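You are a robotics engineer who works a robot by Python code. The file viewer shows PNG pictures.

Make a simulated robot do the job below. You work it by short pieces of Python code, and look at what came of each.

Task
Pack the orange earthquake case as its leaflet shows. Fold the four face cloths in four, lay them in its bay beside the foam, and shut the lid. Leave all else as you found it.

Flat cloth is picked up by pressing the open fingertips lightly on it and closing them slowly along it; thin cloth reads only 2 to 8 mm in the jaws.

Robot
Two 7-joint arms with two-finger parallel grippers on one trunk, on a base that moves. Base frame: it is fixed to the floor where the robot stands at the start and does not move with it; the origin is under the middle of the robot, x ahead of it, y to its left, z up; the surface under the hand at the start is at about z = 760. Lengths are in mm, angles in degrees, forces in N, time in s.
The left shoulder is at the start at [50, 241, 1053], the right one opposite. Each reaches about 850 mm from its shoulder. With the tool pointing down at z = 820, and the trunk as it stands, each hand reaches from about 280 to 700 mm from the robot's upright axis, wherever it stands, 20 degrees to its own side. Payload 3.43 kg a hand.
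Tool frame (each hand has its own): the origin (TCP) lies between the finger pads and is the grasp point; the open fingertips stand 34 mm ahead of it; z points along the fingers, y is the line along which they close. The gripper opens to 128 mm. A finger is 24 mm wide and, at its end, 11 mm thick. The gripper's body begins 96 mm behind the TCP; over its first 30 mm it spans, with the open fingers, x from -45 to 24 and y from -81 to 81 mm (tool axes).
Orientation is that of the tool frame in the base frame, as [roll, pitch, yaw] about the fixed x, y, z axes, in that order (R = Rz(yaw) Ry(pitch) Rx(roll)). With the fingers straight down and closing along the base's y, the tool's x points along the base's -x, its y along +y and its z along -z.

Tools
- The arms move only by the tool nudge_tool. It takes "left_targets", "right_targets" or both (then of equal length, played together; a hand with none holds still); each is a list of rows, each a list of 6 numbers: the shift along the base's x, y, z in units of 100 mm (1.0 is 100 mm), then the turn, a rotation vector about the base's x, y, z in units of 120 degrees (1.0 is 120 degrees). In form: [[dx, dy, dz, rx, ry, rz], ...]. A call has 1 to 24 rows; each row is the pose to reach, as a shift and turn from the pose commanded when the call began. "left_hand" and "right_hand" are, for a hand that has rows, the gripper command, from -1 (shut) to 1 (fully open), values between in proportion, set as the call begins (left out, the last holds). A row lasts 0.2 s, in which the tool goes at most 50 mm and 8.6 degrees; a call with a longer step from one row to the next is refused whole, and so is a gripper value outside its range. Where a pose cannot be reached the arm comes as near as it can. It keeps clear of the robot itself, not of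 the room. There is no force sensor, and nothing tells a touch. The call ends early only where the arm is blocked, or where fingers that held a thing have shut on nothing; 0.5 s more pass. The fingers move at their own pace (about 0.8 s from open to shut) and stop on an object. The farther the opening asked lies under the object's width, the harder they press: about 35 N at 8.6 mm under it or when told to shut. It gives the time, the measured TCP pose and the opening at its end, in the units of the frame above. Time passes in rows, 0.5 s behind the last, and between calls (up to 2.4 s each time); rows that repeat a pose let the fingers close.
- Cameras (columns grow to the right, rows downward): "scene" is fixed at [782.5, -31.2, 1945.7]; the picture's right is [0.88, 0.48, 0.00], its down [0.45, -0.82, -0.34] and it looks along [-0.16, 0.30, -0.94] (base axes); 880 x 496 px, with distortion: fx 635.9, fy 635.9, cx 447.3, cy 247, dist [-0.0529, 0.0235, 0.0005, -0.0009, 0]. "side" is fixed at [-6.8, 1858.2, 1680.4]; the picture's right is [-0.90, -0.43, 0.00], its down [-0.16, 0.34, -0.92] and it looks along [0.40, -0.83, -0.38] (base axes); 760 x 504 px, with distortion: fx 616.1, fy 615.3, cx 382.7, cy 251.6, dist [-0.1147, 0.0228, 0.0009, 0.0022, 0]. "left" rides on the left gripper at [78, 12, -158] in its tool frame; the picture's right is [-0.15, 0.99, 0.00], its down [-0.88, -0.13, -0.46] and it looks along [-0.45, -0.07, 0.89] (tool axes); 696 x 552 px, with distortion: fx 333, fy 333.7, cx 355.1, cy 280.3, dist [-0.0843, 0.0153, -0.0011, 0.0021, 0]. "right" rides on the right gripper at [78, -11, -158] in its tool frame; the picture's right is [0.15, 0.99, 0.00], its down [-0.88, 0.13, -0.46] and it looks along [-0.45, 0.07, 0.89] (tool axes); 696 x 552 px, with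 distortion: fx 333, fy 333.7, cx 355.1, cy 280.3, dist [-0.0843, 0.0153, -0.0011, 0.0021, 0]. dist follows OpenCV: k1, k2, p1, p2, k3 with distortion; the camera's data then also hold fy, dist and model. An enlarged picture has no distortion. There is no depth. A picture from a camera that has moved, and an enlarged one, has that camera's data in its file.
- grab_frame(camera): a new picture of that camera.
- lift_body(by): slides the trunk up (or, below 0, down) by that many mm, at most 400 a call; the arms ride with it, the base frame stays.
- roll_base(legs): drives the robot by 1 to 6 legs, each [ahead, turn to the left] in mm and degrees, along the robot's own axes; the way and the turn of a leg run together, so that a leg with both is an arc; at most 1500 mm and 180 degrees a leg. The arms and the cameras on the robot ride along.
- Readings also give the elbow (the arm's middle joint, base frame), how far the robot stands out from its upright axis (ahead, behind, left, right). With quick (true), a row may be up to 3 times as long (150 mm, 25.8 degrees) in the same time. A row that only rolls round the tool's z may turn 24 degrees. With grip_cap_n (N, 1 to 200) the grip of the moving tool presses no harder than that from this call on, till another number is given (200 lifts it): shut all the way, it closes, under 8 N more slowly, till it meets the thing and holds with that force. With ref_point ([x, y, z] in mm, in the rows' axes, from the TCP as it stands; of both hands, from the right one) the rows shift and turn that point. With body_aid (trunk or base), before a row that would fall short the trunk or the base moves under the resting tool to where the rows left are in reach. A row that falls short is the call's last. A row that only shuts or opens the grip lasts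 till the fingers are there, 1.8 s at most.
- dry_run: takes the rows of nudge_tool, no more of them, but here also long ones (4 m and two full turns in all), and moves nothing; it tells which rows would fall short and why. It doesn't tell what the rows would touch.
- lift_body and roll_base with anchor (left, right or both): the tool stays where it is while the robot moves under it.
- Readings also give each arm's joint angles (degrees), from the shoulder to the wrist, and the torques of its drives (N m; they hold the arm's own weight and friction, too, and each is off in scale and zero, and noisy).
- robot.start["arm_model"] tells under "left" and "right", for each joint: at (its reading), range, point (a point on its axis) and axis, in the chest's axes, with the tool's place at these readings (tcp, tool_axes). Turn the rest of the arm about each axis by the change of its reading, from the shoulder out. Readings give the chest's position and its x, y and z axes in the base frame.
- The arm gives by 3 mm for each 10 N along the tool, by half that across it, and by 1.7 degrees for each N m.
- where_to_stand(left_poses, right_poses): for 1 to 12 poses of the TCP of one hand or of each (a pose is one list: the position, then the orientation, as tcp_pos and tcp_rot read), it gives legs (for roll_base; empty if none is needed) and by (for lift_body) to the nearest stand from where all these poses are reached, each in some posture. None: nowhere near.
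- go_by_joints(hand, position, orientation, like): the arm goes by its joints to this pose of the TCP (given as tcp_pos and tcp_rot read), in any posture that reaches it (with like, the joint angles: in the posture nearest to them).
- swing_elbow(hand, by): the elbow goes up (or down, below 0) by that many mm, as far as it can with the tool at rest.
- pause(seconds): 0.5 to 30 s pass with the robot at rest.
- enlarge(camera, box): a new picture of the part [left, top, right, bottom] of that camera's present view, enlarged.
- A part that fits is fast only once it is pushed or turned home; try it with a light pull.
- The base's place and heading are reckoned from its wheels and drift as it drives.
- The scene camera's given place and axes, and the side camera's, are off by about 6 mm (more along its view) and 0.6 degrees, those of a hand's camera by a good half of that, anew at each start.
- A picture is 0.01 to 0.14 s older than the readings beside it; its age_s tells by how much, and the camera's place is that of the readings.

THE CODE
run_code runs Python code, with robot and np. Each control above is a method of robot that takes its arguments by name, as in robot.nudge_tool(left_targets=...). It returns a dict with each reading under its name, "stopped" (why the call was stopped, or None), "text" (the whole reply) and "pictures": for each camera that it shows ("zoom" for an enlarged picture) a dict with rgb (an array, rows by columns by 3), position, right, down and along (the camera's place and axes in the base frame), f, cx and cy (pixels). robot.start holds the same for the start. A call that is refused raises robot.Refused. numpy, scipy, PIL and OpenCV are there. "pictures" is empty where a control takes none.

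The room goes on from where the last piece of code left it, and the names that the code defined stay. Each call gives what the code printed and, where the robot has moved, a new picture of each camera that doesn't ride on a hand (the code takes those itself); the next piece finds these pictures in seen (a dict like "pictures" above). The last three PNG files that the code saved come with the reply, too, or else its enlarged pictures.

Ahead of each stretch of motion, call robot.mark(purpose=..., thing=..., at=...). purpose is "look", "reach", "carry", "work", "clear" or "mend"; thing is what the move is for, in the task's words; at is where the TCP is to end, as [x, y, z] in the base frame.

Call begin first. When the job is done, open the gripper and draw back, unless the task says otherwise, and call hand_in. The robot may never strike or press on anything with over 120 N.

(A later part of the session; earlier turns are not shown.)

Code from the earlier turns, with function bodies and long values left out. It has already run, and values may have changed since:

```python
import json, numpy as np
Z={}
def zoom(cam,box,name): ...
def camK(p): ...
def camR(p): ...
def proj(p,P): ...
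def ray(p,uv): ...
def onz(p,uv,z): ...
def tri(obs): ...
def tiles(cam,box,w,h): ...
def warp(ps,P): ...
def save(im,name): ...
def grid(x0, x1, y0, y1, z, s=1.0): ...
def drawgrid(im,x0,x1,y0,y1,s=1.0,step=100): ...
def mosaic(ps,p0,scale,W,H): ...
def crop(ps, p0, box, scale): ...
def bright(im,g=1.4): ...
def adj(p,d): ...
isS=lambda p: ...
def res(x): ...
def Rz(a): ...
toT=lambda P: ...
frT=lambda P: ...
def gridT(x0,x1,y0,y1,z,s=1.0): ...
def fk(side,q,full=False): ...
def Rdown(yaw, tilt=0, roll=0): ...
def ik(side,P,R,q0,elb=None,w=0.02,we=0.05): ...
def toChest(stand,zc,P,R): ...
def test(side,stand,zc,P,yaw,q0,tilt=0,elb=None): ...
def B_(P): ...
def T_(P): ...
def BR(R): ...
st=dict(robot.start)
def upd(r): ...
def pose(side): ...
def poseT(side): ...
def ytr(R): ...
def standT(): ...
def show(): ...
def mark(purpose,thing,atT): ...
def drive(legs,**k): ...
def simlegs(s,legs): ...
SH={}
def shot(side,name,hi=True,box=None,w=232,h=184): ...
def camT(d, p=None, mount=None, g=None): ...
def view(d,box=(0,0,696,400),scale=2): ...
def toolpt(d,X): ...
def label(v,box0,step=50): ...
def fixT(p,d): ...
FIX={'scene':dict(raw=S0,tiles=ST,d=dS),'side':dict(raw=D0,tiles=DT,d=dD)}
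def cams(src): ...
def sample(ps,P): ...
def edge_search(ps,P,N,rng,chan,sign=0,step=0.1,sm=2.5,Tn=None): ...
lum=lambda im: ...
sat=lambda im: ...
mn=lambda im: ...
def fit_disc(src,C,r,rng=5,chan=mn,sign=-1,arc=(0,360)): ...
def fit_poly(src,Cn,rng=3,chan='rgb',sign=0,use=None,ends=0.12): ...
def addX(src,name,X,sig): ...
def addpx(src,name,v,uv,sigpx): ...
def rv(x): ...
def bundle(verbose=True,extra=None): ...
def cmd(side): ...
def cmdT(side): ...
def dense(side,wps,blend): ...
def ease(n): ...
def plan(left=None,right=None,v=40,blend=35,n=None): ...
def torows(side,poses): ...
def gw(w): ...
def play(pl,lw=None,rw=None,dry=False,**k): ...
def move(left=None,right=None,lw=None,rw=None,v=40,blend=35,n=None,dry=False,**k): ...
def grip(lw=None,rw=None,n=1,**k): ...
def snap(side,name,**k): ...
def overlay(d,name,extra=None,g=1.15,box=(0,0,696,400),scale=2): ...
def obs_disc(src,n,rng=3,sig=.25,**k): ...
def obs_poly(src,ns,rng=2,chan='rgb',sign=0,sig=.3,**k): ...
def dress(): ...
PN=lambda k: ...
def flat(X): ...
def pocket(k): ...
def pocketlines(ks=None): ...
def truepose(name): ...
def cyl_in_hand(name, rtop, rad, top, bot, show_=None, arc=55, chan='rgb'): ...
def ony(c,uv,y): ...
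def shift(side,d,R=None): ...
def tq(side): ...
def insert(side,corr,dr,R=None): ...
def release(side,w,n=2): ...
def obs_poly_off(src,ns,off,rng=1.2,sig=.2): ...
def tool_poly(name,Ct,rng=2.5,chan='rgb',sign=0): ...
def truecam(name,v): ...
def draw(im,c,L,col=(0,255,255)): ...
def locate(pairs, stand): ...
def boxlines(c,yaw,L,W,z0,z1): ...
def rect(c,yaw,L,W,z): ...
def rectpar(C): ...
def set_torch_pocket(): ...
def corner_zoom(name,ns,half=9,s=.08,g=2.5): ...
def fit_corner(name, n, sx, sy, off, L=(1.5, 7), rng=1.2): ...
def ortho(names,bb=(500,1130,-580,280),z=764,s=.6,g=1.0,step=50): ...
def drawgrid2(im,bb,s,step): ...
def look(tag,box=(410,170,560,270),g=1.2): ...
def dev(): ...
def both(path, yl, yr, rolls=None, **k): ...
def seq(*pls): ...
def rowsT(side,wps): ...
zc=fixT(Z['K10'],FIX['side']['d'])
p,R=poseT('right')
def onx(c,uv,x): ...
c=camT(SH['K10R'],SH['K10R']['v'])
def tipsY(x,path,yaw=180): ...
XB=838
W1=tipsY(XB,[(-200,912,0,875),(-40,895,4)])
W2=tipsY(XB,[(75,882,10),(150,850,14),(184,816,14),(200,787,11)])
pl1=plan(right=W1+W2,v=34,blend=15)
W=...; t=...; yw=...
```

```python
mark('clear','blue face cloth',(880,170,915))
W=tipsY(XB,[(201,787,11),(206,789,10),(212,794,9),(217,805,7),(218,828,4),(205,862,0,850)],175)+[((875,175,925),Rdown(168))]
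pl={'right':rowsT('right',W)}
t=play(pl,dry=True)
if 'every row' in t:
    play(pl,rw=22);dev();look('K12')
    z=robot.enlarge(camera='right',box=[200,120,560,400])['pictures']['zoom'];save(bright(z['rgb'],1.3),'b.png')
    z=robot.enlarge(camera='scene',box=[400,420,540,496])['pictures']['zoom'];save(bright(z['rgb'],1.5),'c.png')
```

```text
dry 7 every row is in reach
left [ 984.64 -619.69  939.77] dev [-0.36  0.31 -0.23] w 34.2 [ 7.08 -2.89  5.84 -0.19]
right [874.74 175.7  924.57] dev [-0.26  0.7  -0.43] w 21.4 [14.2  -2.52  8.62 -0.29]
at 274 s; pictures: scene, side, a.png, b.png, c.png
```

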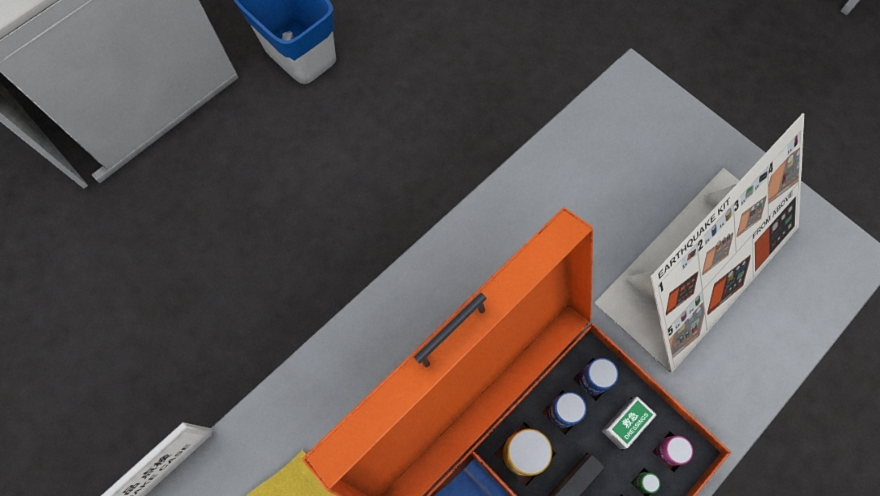

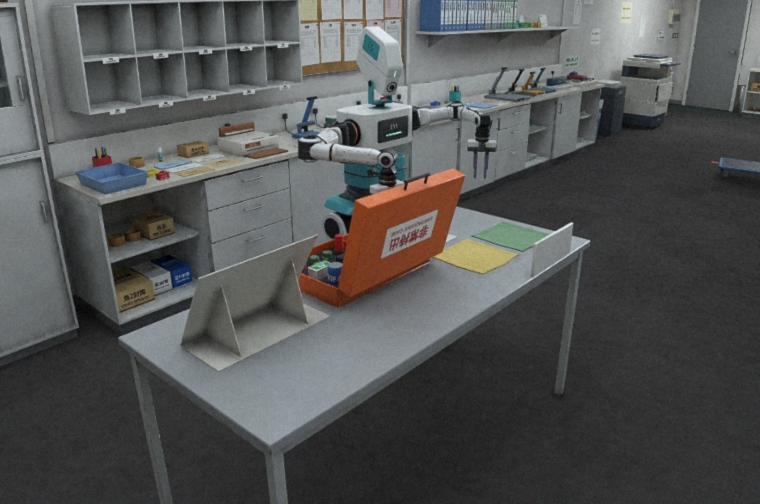

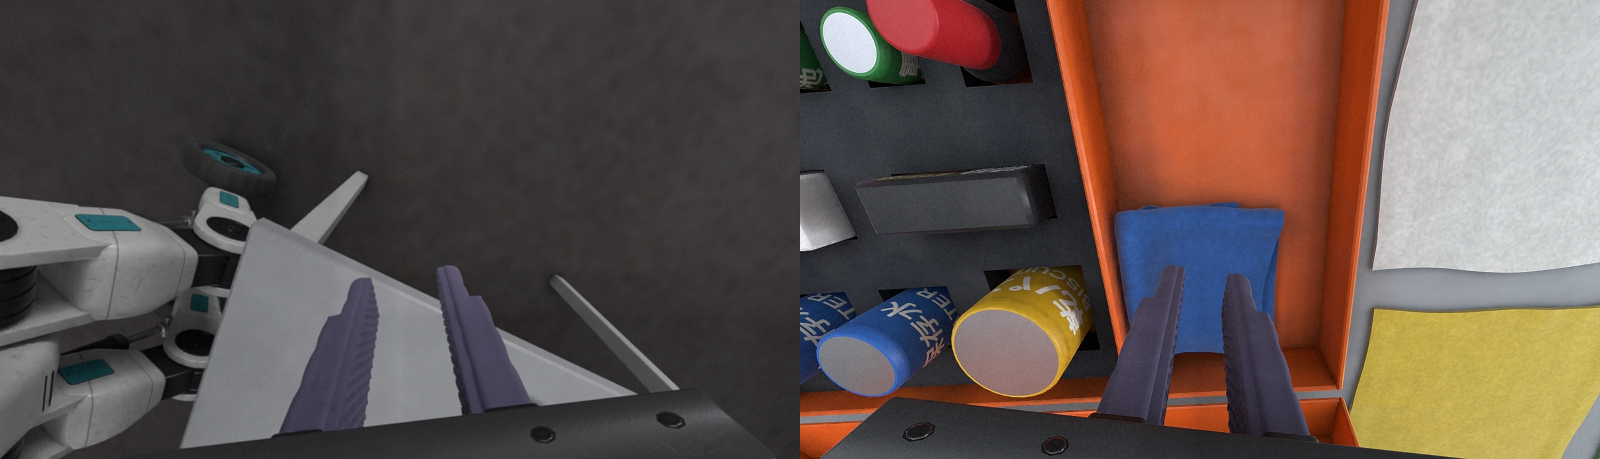

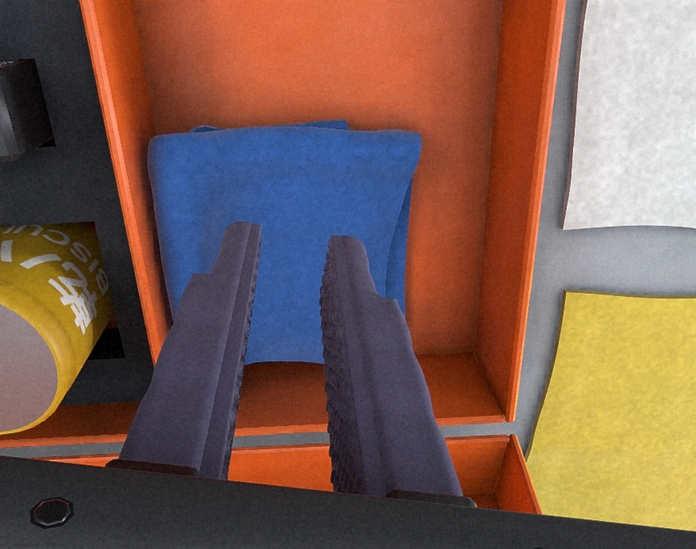

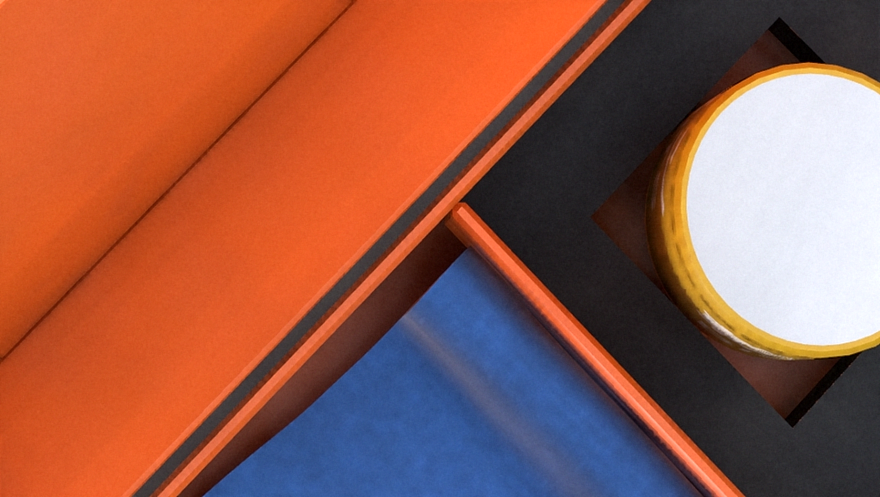

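```python
save(ortho(['K12R'],(740,1090,40,300),785,.4,1.2)[0],'c.png')
def pinch1(name,cx,cy,Lpre,Rpre):
    Lw=Lpre+[((cx,cy-100,850),Rdown(90)),((cx,cy-100,810),None)]
    Rw=Rpre+[((cx,cy+100,860),Rdown(90)),((cx,cy+100,810),None)]
    pl=plan(Lw,Rw,blend=20);print('gap',min(np.linalg.norm(l[0]-r[0]) for l,r in zip(pl['left'],pl['right'])))
    pl['left']+=rowsT('left',[((cx,cy-100,800),Rdown(90)),((cx,cy-100,795.3),Rdown(90))]);pl['right']+=rowsT('right',[((cx,cy+100,800),Rdown(90)),((cx,cy+100,795.3),Rdown(90))])
    t=play(pl,dry=True)
    if 'every row' not in t: return False
    mark('reach',name+' face cloth',(cx,cy+100,797))
    r=play(pl,lw=48,rw=48);dev()
    if r['stopped']: return False
    mark('work',name+' face cloth',(cx,cy+100,797))
    grip(lw=0,rw=0,grip_cap_n=25);dev();return True
cx,cy=948,-93
ok=pinch1('white',cx,cy,[((965,-330,915),Rdown(100))],[((925,50,915),Rdown(115))])
look('K13')
```

```text
gap 199.99999999999997
dry 16 every row is in reach
left [ 948.05 -192.54  797.67] dev [0.05 0.46 2.37] w 48.2 [10.98 -1.9   4.59 -0.46]
right [947.56   7.28 797.57] dev [-0.44  0.28  2.27] w 47.5 [13.36 -0.79  6.37  1.25]
off by left [0.51 0.91 2.97]
left [ 948.14 -191.96  798.27] dev [0.14 1.04 2.97] w 7.0 [11.26 -0.33  3.64 -0.2 ]
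right [947.61   6.33 797.67] dev [-0.39 -0.67  2.37] w 7.4 [11.69 -0.6   5.36  0.55]
at 281 s; pictures: scene, side, c.png, a.png, b.png
```

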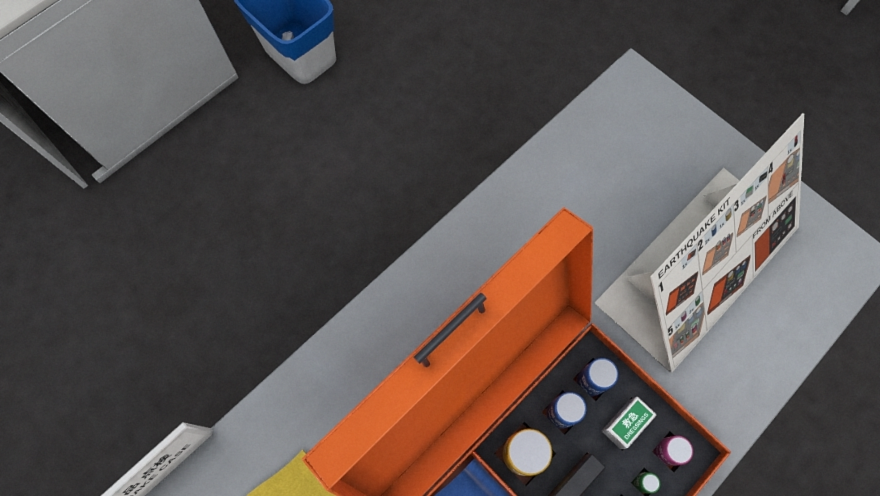

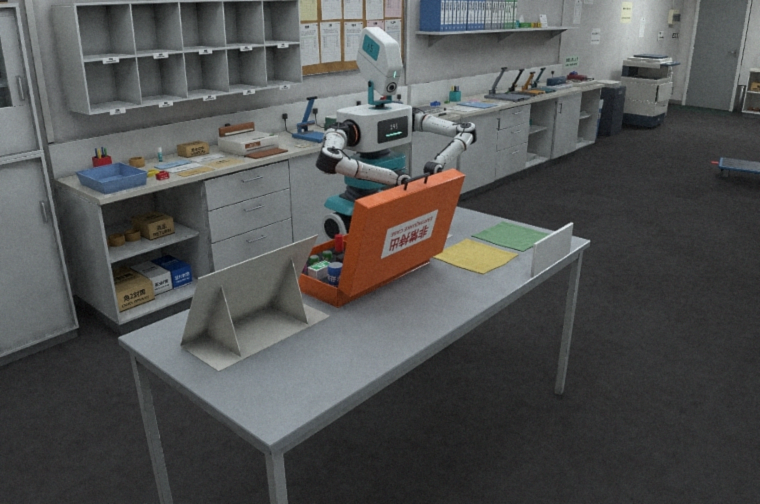

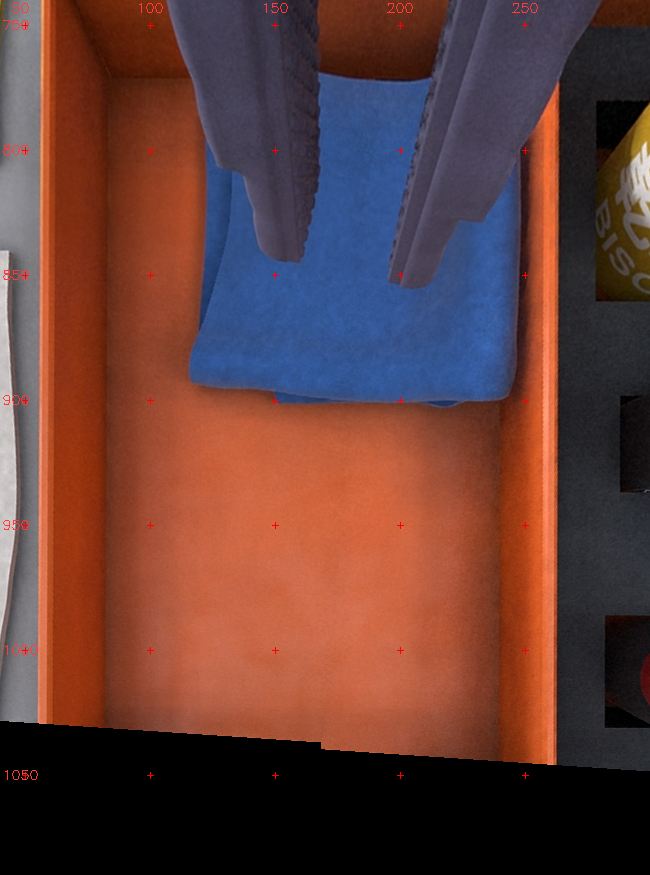

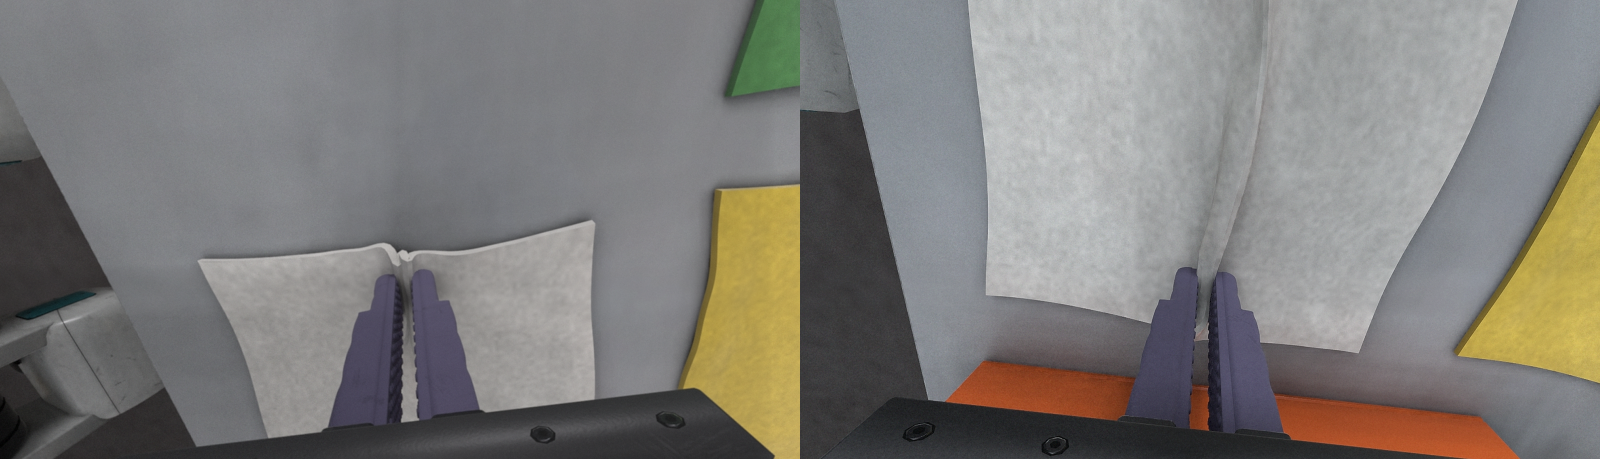

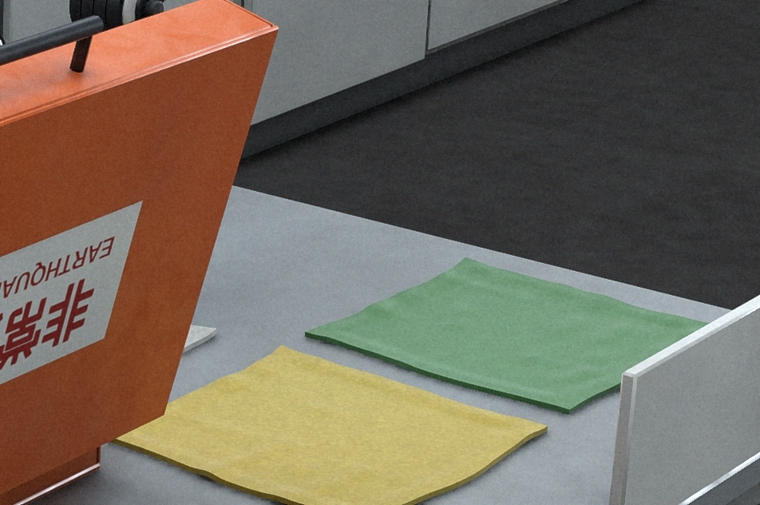

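```python
def fold1(name,cx,cy,x0=866,dy=0):
    W=both([(cx-0.1*(cx-x0),40,0),(cx-0.47*(cx-x0),85,0),(x0,128,0)],cy-100,cy+100)
    if dy:
        for s in W: W[s]=[(p+[0,dy*k,0],R) for (p,R),k in zip(W[s],(.1,.5,1))]
    r=move(W['left'],W['right'],v=24,blend=15);dev()
    if r['stopped'] or min(st['left_grip_width'],st['right_grip_width'])<3: return False
    for s in('left','right'): SH[name+'hang'+s]=robot.grab_frame(camera=s)['pictures'][s]['rgb'] if 0 else snap(s,name+'hang'+s,hi=False)
    cy+=dy
    W=both([(x0,112,6),(x0+54,64,16),(x0+112,16,24)],cy-100,cy+100)
    pl=plan(W['left'],W['right'],v=22,blend=10)
    W2=both([(x0+113,16,24),(x0+118,17,22),(x0+126,19,20),(x0+134,24,17),(x0+140,42,12),(x0+138,70,6),(x0+124,100,0)],cy-100,cy+100);pl2={s:rowsT(s,W2[s]) for s in W2}
    t=play(seq(pl,pl2),dry=True)
    if 'every row' not in t: return False
    r=play(pl);dev()
    if r['stopped']: return False
    mark('clear',name+' face cloth',(x0+124,cy+100,894))
    play(pl2,lw=34,rw=34);return True
ok=fold1('white',cx,cy);look('K14')
save(np.hstack([SH['whitehang'+s]['raw']['rgb'] for s in('left','right')]),'b.png')
save(np.hstack(ortho(['K14L','K14R'],(780,1130,-290,110),769,.5)),'c.png')
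```

```text
left [ 866.02 -192.59  922.57] dev [0.02 0.41 0.57] w 7.0 [15.44  0.68  5.43 -0.75]
right [866.05   6.46 921.97] dev [ 0.05 -0.54 -0.03] w 5.8 [17.66 -1.61  8.14 -0.27]
dry 17 every row is in reach
left [ 991.37 -192.51  807.17] dev [-0.46  0.49  0.11] w 6.8 [10.96  0.57  4.73  0.36]
right [991.45   6.67 806.87] dev [-0.37 -0.33 -0.19] w 5.6 [10.8  -0.36  5.65  2.2 ]
at 288 s; pictures: scene, side, a.png, b.png, c.png
```

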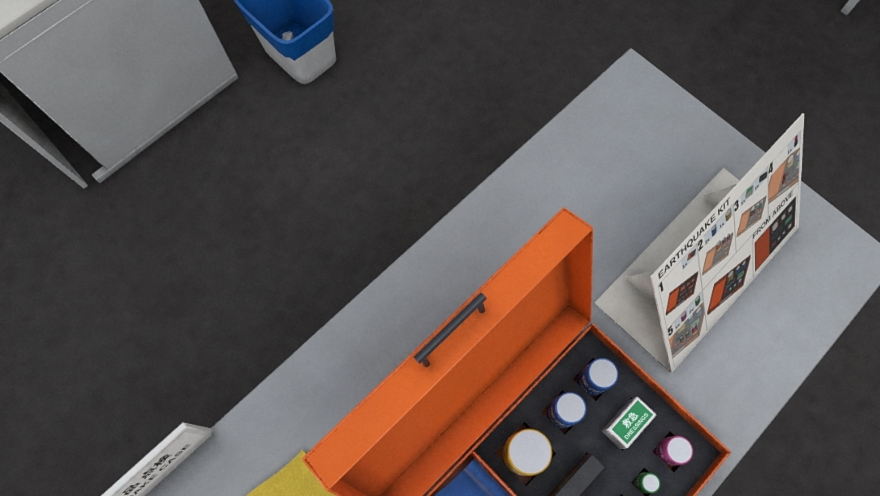

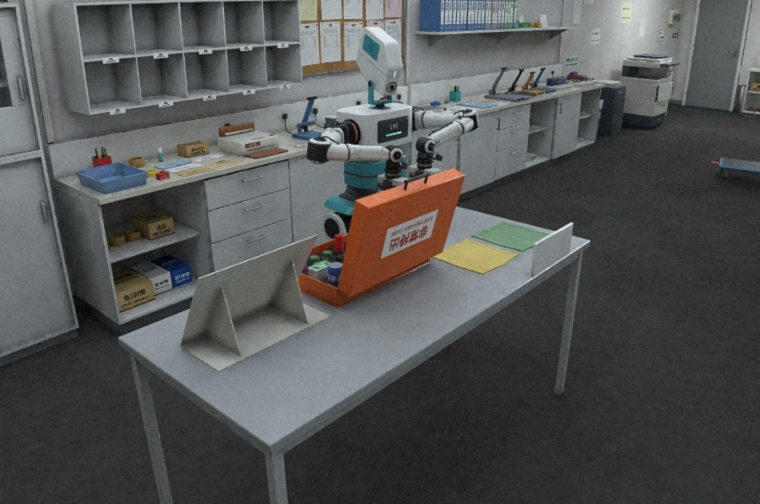

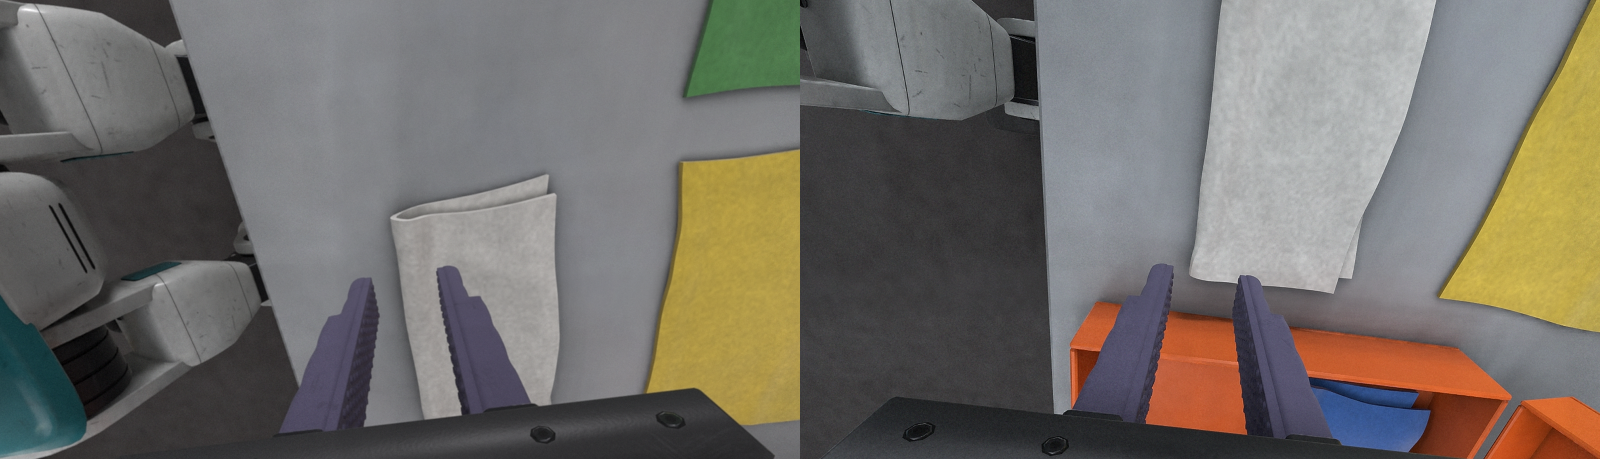

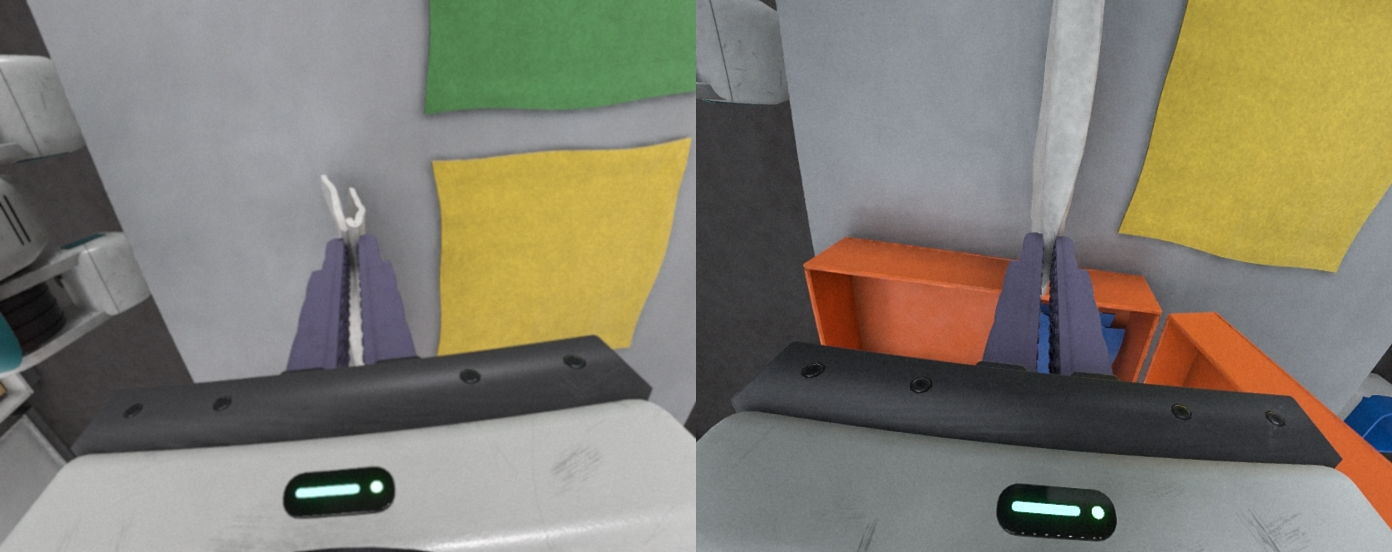

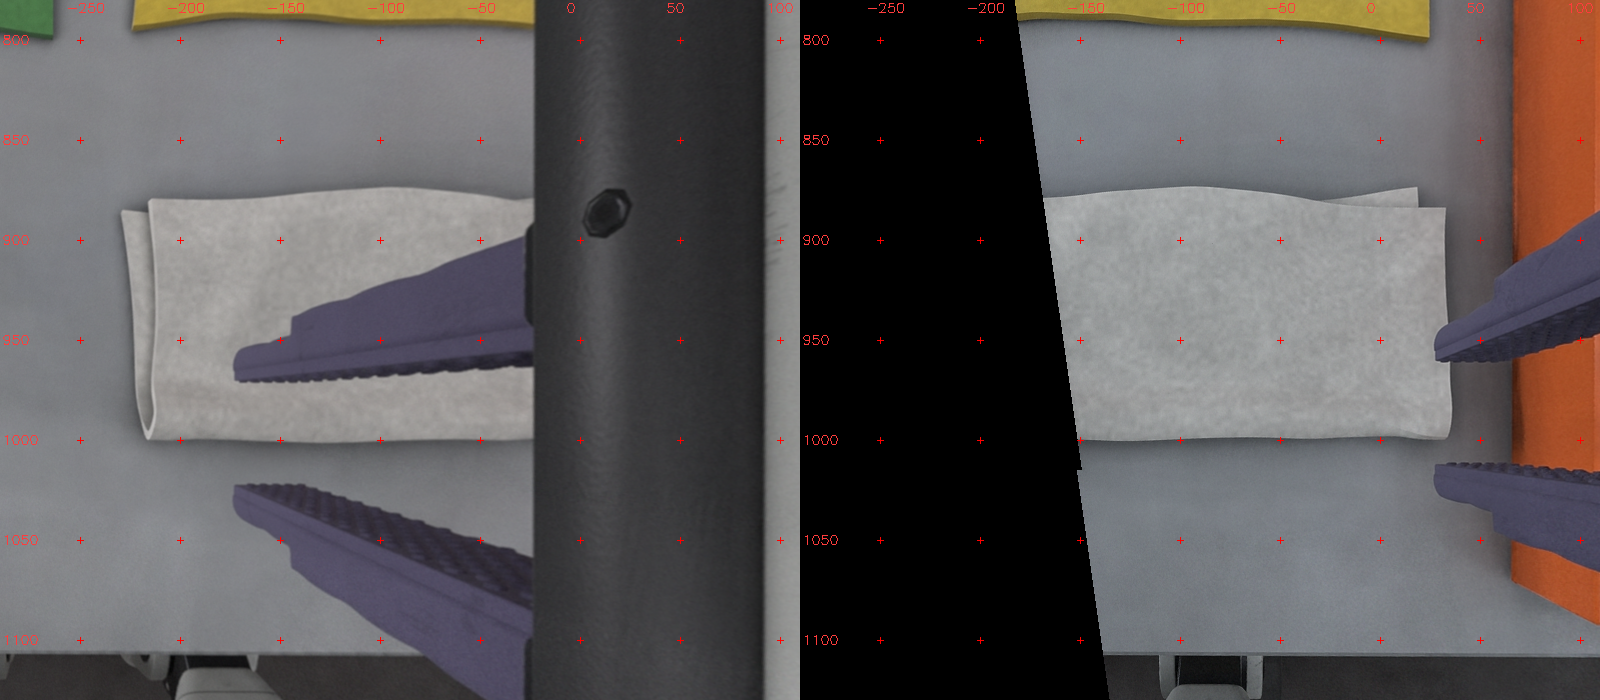

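```python
def pinch2(name,px,py,Lw,lw=None):
    p=cmdT('right')[0]
    Rw=[(((p[0]+px)/2,(p[1]+py)/2,880),Rdown(45)),((px,py,835),Rdown(0)),((px,py,814),None)]
    pl=plan(Lw,Rw,blend=15);print('gap',min(np.linalg.norm(l[0]-r[0]) for l,r in zip(pl['left'],pl['right'])))
    pl['right']+=rowsT('right',[((px,py,803),Rdown(0)),((px,py,797.3),Rdown(0))]);pl['left']+=[pl['left'][-1]]*2
    t=play(pl,dry=True)
    if 'every row' not in t: return False
    mark('reach',name+' face cloth',(px,py,800))
    r=play(pl,rw=60,lw=lw);dev()
    if r['stopped']: return False
    mark('work',name+' face cloth',(px,py,800))
    grip(rw=0,grip_cap_n=25);dev();return True
px,py=939,-95
ok=pinch2('white',px,py,[((920,-330,900),Rdown(130)),((762,-381,850),Rdown(180))],lw=128);show();look('K15')
```

```text
gap 209.45721807449695
dry 15 every row is in reach
left [ 762.27 -380.6   850.07] dev [0.27 0.4  0.07] w 128.0 [16.95 -0.17  5.15 -0.5 ]
right [938.79 -95.12 800.07] dev [-0.21 -0.12  2.77] w 59.6 [13.75 -1.49  5.75  0.87]
off by right [-1.14 -0.73  3.47]
left [ 762.36 -381.1   850.27] dev [ 0.36 -0.1   0.27] w 128.0 [16.26 -0.7   5.43 -0.86]
right [938.21 -96.1  800.77] dev [-0.79 -1.1   3.47] w 10.6 [12.08 -0.66  3.65  0.71]
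t 293.7 stopped None stand [1335.37 -229.    179.86] 1163.674524962886
left [ 762.36 -381.1   850.27] [179.87   0.1    0.1 ] w 128.0 q [  91.   21. -107.   65.   98.  -75.   43.] elb [ 988. -564. 1161.]
right [938.21 -96.1  800.77] [-0.03 -0.3  -0.3 ] w 10.6 q [  80.   36. -102.  110. -104.   75.   76.] elb [1029.  181. 1115.]
at 294 s; pictures: scene, side, a.png, b.png
```

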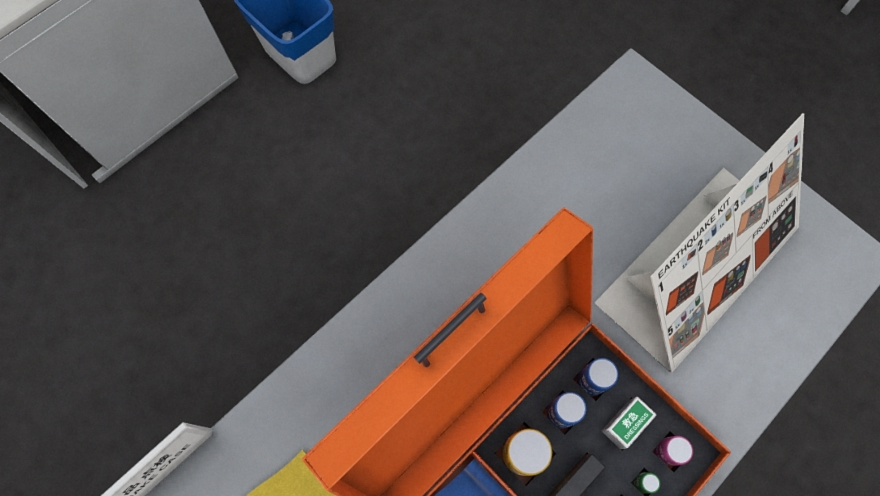

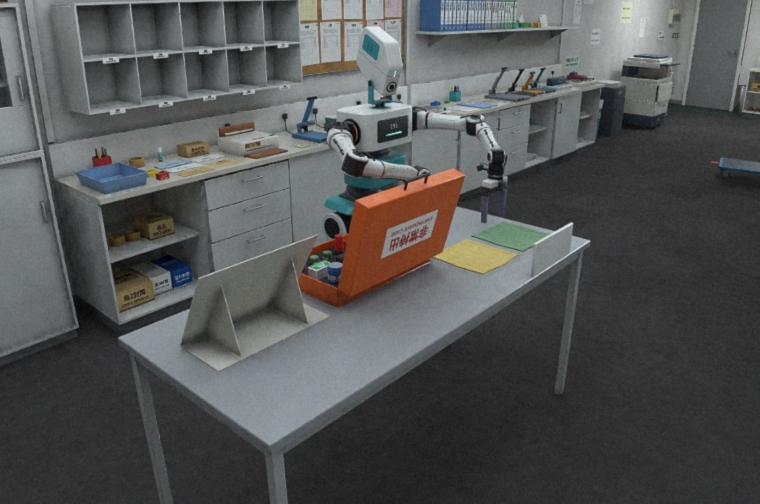

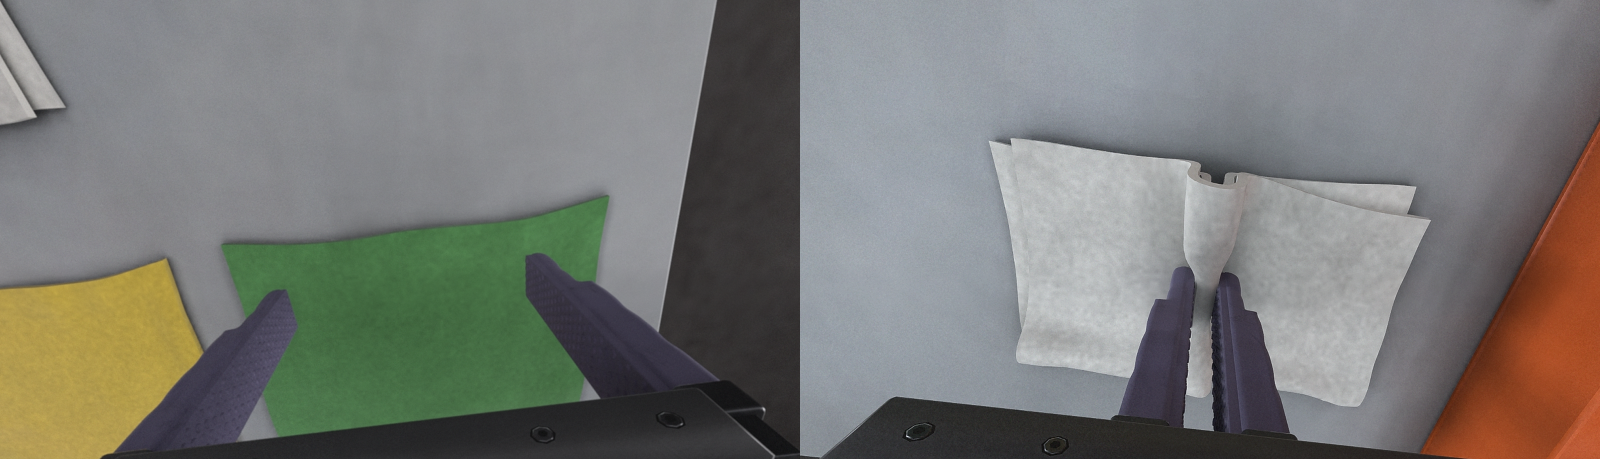

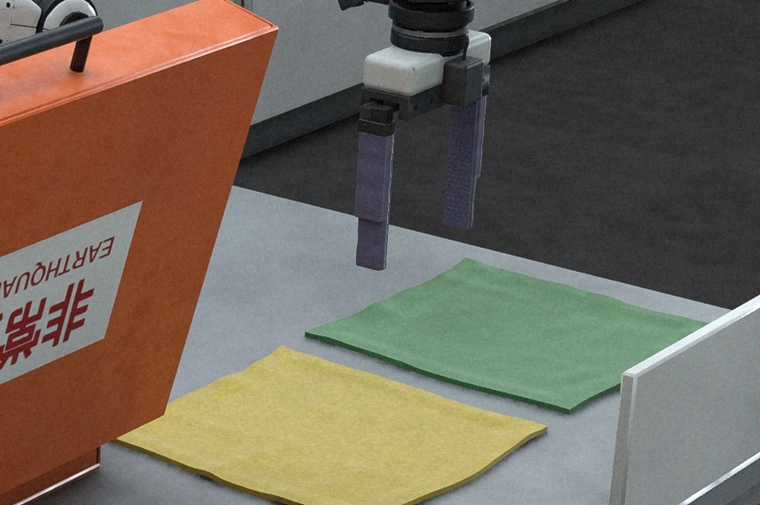

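```python
def tobay(name,px,py,X,zb=0,yend=191):
    W=tipsY(X,[(py,835,0,px),(py+4,905,0,px+0.15*(X-px))]+([(-150,912,0,px+0.7*(X-px))] if py<-250 else [])+[(-25,897,4),(75,882+zb*.4,10),(146,850+zb*.6,13),(yend-15,816+zb*.9,13),(yend,787+zb,11)],0)
    pl=plan(right=W,v=28 if py>-250 else 34,blend=15)
    t=play(seq(pl,{'right':rowsT('right',tipsY(X,[(yend+14,805+zb,7),(yend+14,830+zb,4),(yend,880,0)],0))}),dry=True)
    if 'every row' not in t: return False
    mark('carry',name+' face cloth',(X,yend+6,820+zb))
    r=play(pl);dev();return not r['stopped']
XF=988
ok=tobay('white',px,py,XF);show();look('K16')
z=robot.enlarge(camera='right',box=[170,60,530,350])['pictures']['zoom'];save(bright(z['rgb'],1.1),'b.png')
```

```text
dry 22 every row is in reach
left [ 762.07 -380.89  850.17] dev [0.07 0.11 0.17] w 128.0 [16.54 -1.07  5.29 -0.87]
right [987.98 197.99 819.97] dev [-0.02  0.5  -0.4 ] w 9.9 [8.49 0.9  7.95 0.9 ]
t 297.8 stopped None stand [1334.85 -228.78  179.85] 1162.0745249628858
left [ 762.07 -380.89  850.17] [179.87   0.1    0.1 ] w 128.0 q [  91.   21. -107.   66.   98.  -75.   43.] elb [ 988. -564. 1161.]
right [987.98 197.99 819.97] [ -0.03  -0.2  -10.9 ] w 9.9 q [ 76.  89. -97. 108. -86.  67.  16.] elb [1260.  322. 1153.]
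at 298 s; pictures: scene, side, a.png, b.png
```

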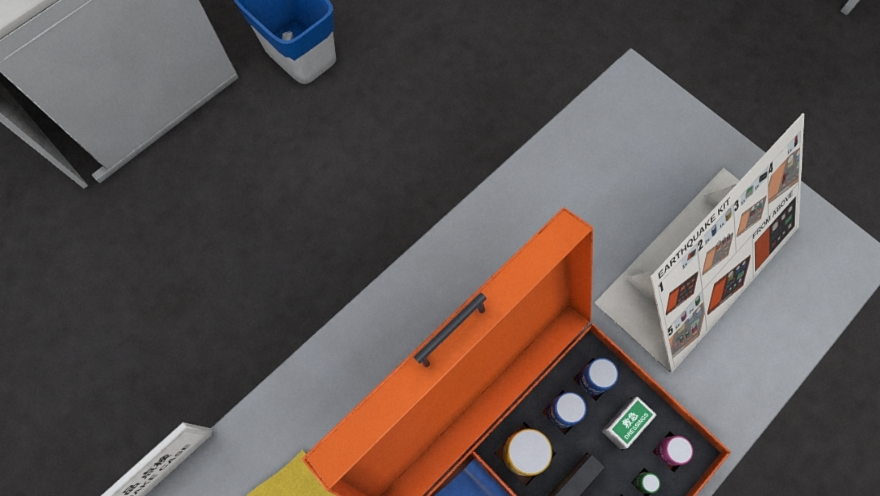

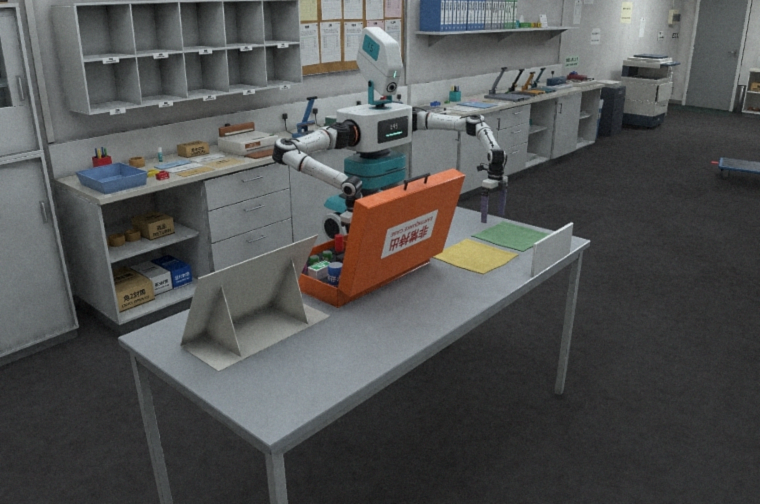

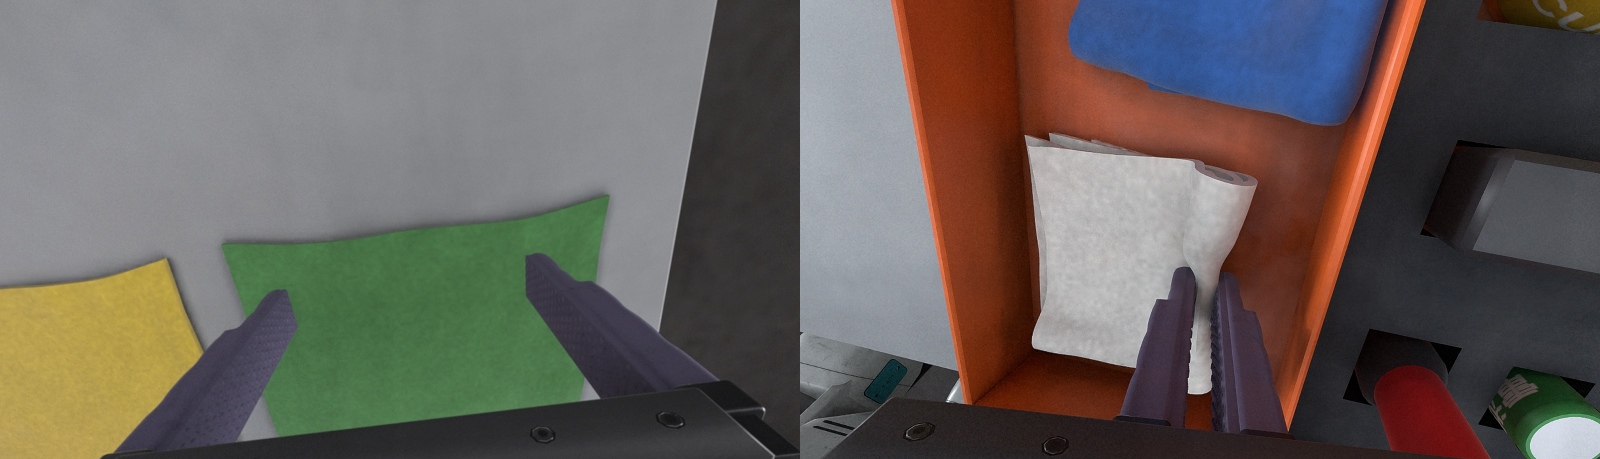

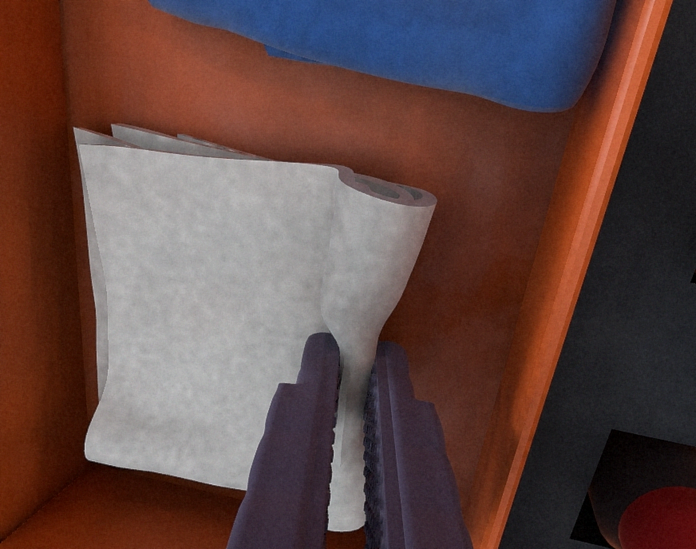

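```python
d=SH['K16R'];zc=camT(d,z)
for nm,uv,zz in(('L1',(80,146),782),('L2',(73,127),777),('L3',(111,123),773),('L4',(178,135),768),('foldside top',(86,460),785),('loop',(437,200),808),('blue top',(150,5),785),('blue low',(268,55),770),('blue crease',(575,105),790)):
    print(nm,onz(zc,uv,zz))
z2=robot.enlarge(camera='right',box=[195,105,415,190])['pictures']['zoom'];save(bright(z2['rgb'],1.5),'a.png')
z3=robot.enlarge(camera='right',box=[220,0,500,125])['pictures']['zoom'];save(bright(z3['rgb'],2.0),'b.png')
d=SH['K14R'];v=crop(d['tiles'],d['raw'],(430,320,570,400),8);save(bright(v['rgb'],1.8),'c.png')
```

```text
L1 [931.78  91.16 782.  ]
L2 [926.9   85.77 777.  ]
L3 [924.05  97.02 773.  ]
L4 [924.6  118.22 768.  ]
foldside top [1051.27   86.65  785.  ]
loop [926.74 209.83 808.  ]
blue top [890.8  117.86 785.  ]
blue low [897.77 148.5  770.  ]
blue crease [899.66 239.87 790.  ]
at 298 s; pictures: a.png, b.png, c.png
```

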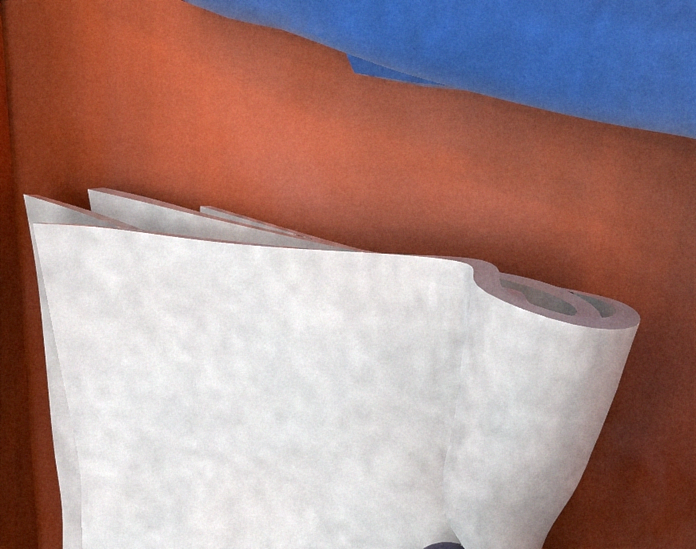

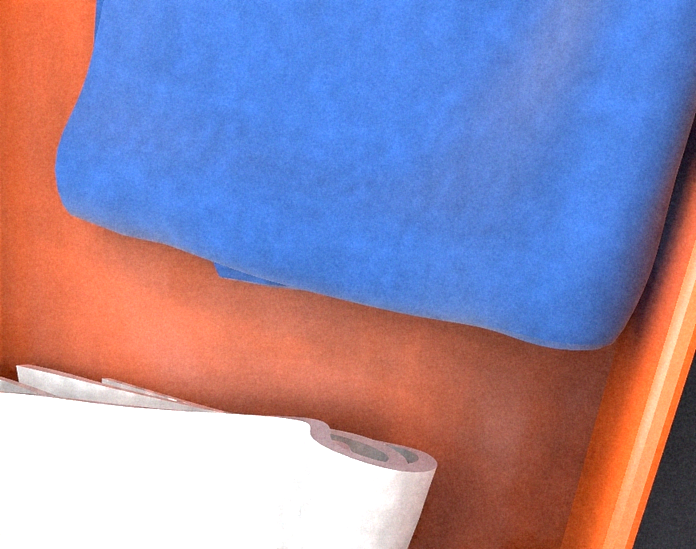

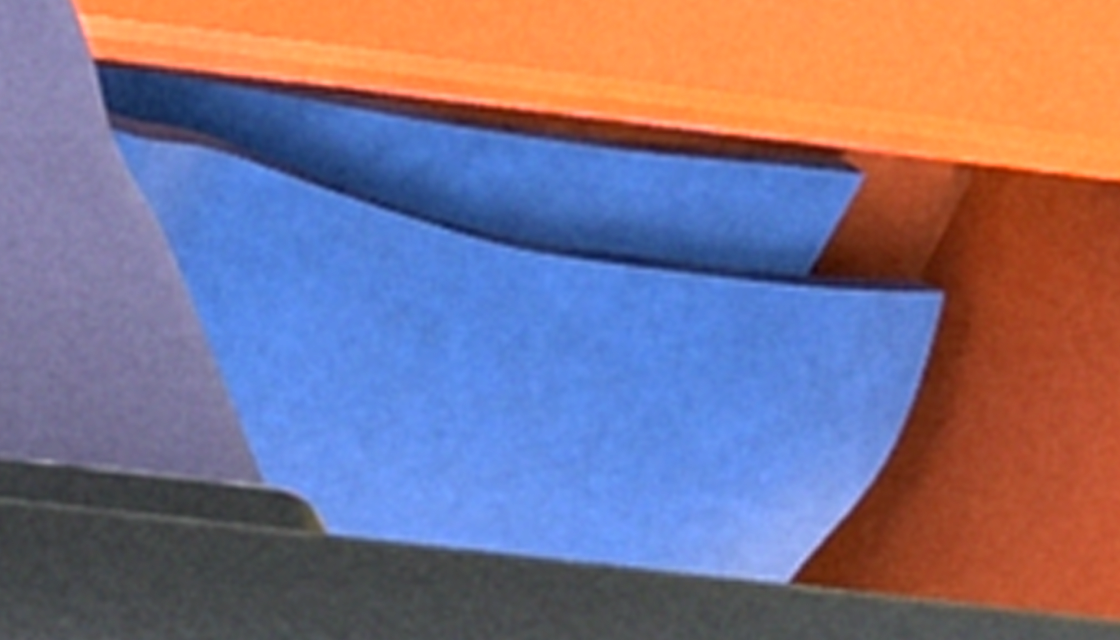

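```python
def letgo(name,X,yend=191,zb=0):
    mark('clear',name+' face cloth',(X-10,150,935))
    W=tipsY(X,[(yend,787+zb,11),(yend+2,788+zb,10),(yend+8,793+zb,8),(yend+15,803+zb,6),(yend+18,824+zb,3),(yend+5,860+zb*.5,0),(yend-20,897,0)],0)
    pl={'right':rowsT('right',W)}
    r=play(pl,rw=32);dev()
letgo('white',XF);look('K17')
save(ortho(['K17R'],(740,1090,40,300),783,.4,1.1)[0],'c.png')
z=robot.enlarge(camera='right',box=[170,40,530,330])['pictures']['zoom'];save(bright(z['rgb'],1.1),'b.png')
```

```text
left [ 762.03 -380.8   849.97] dev [ 0.03  0.2  -0.03] w 128.0 [16.63 -0.43  5.27 -0.87]
right [988.17 171.4  931.37] dev [0.17 0.4  0.37] w 31.9 [ 8.28 -1.42  7.73  0.49]
at 300 s; pictures: scene, side, a.png, c.png, b.png
```

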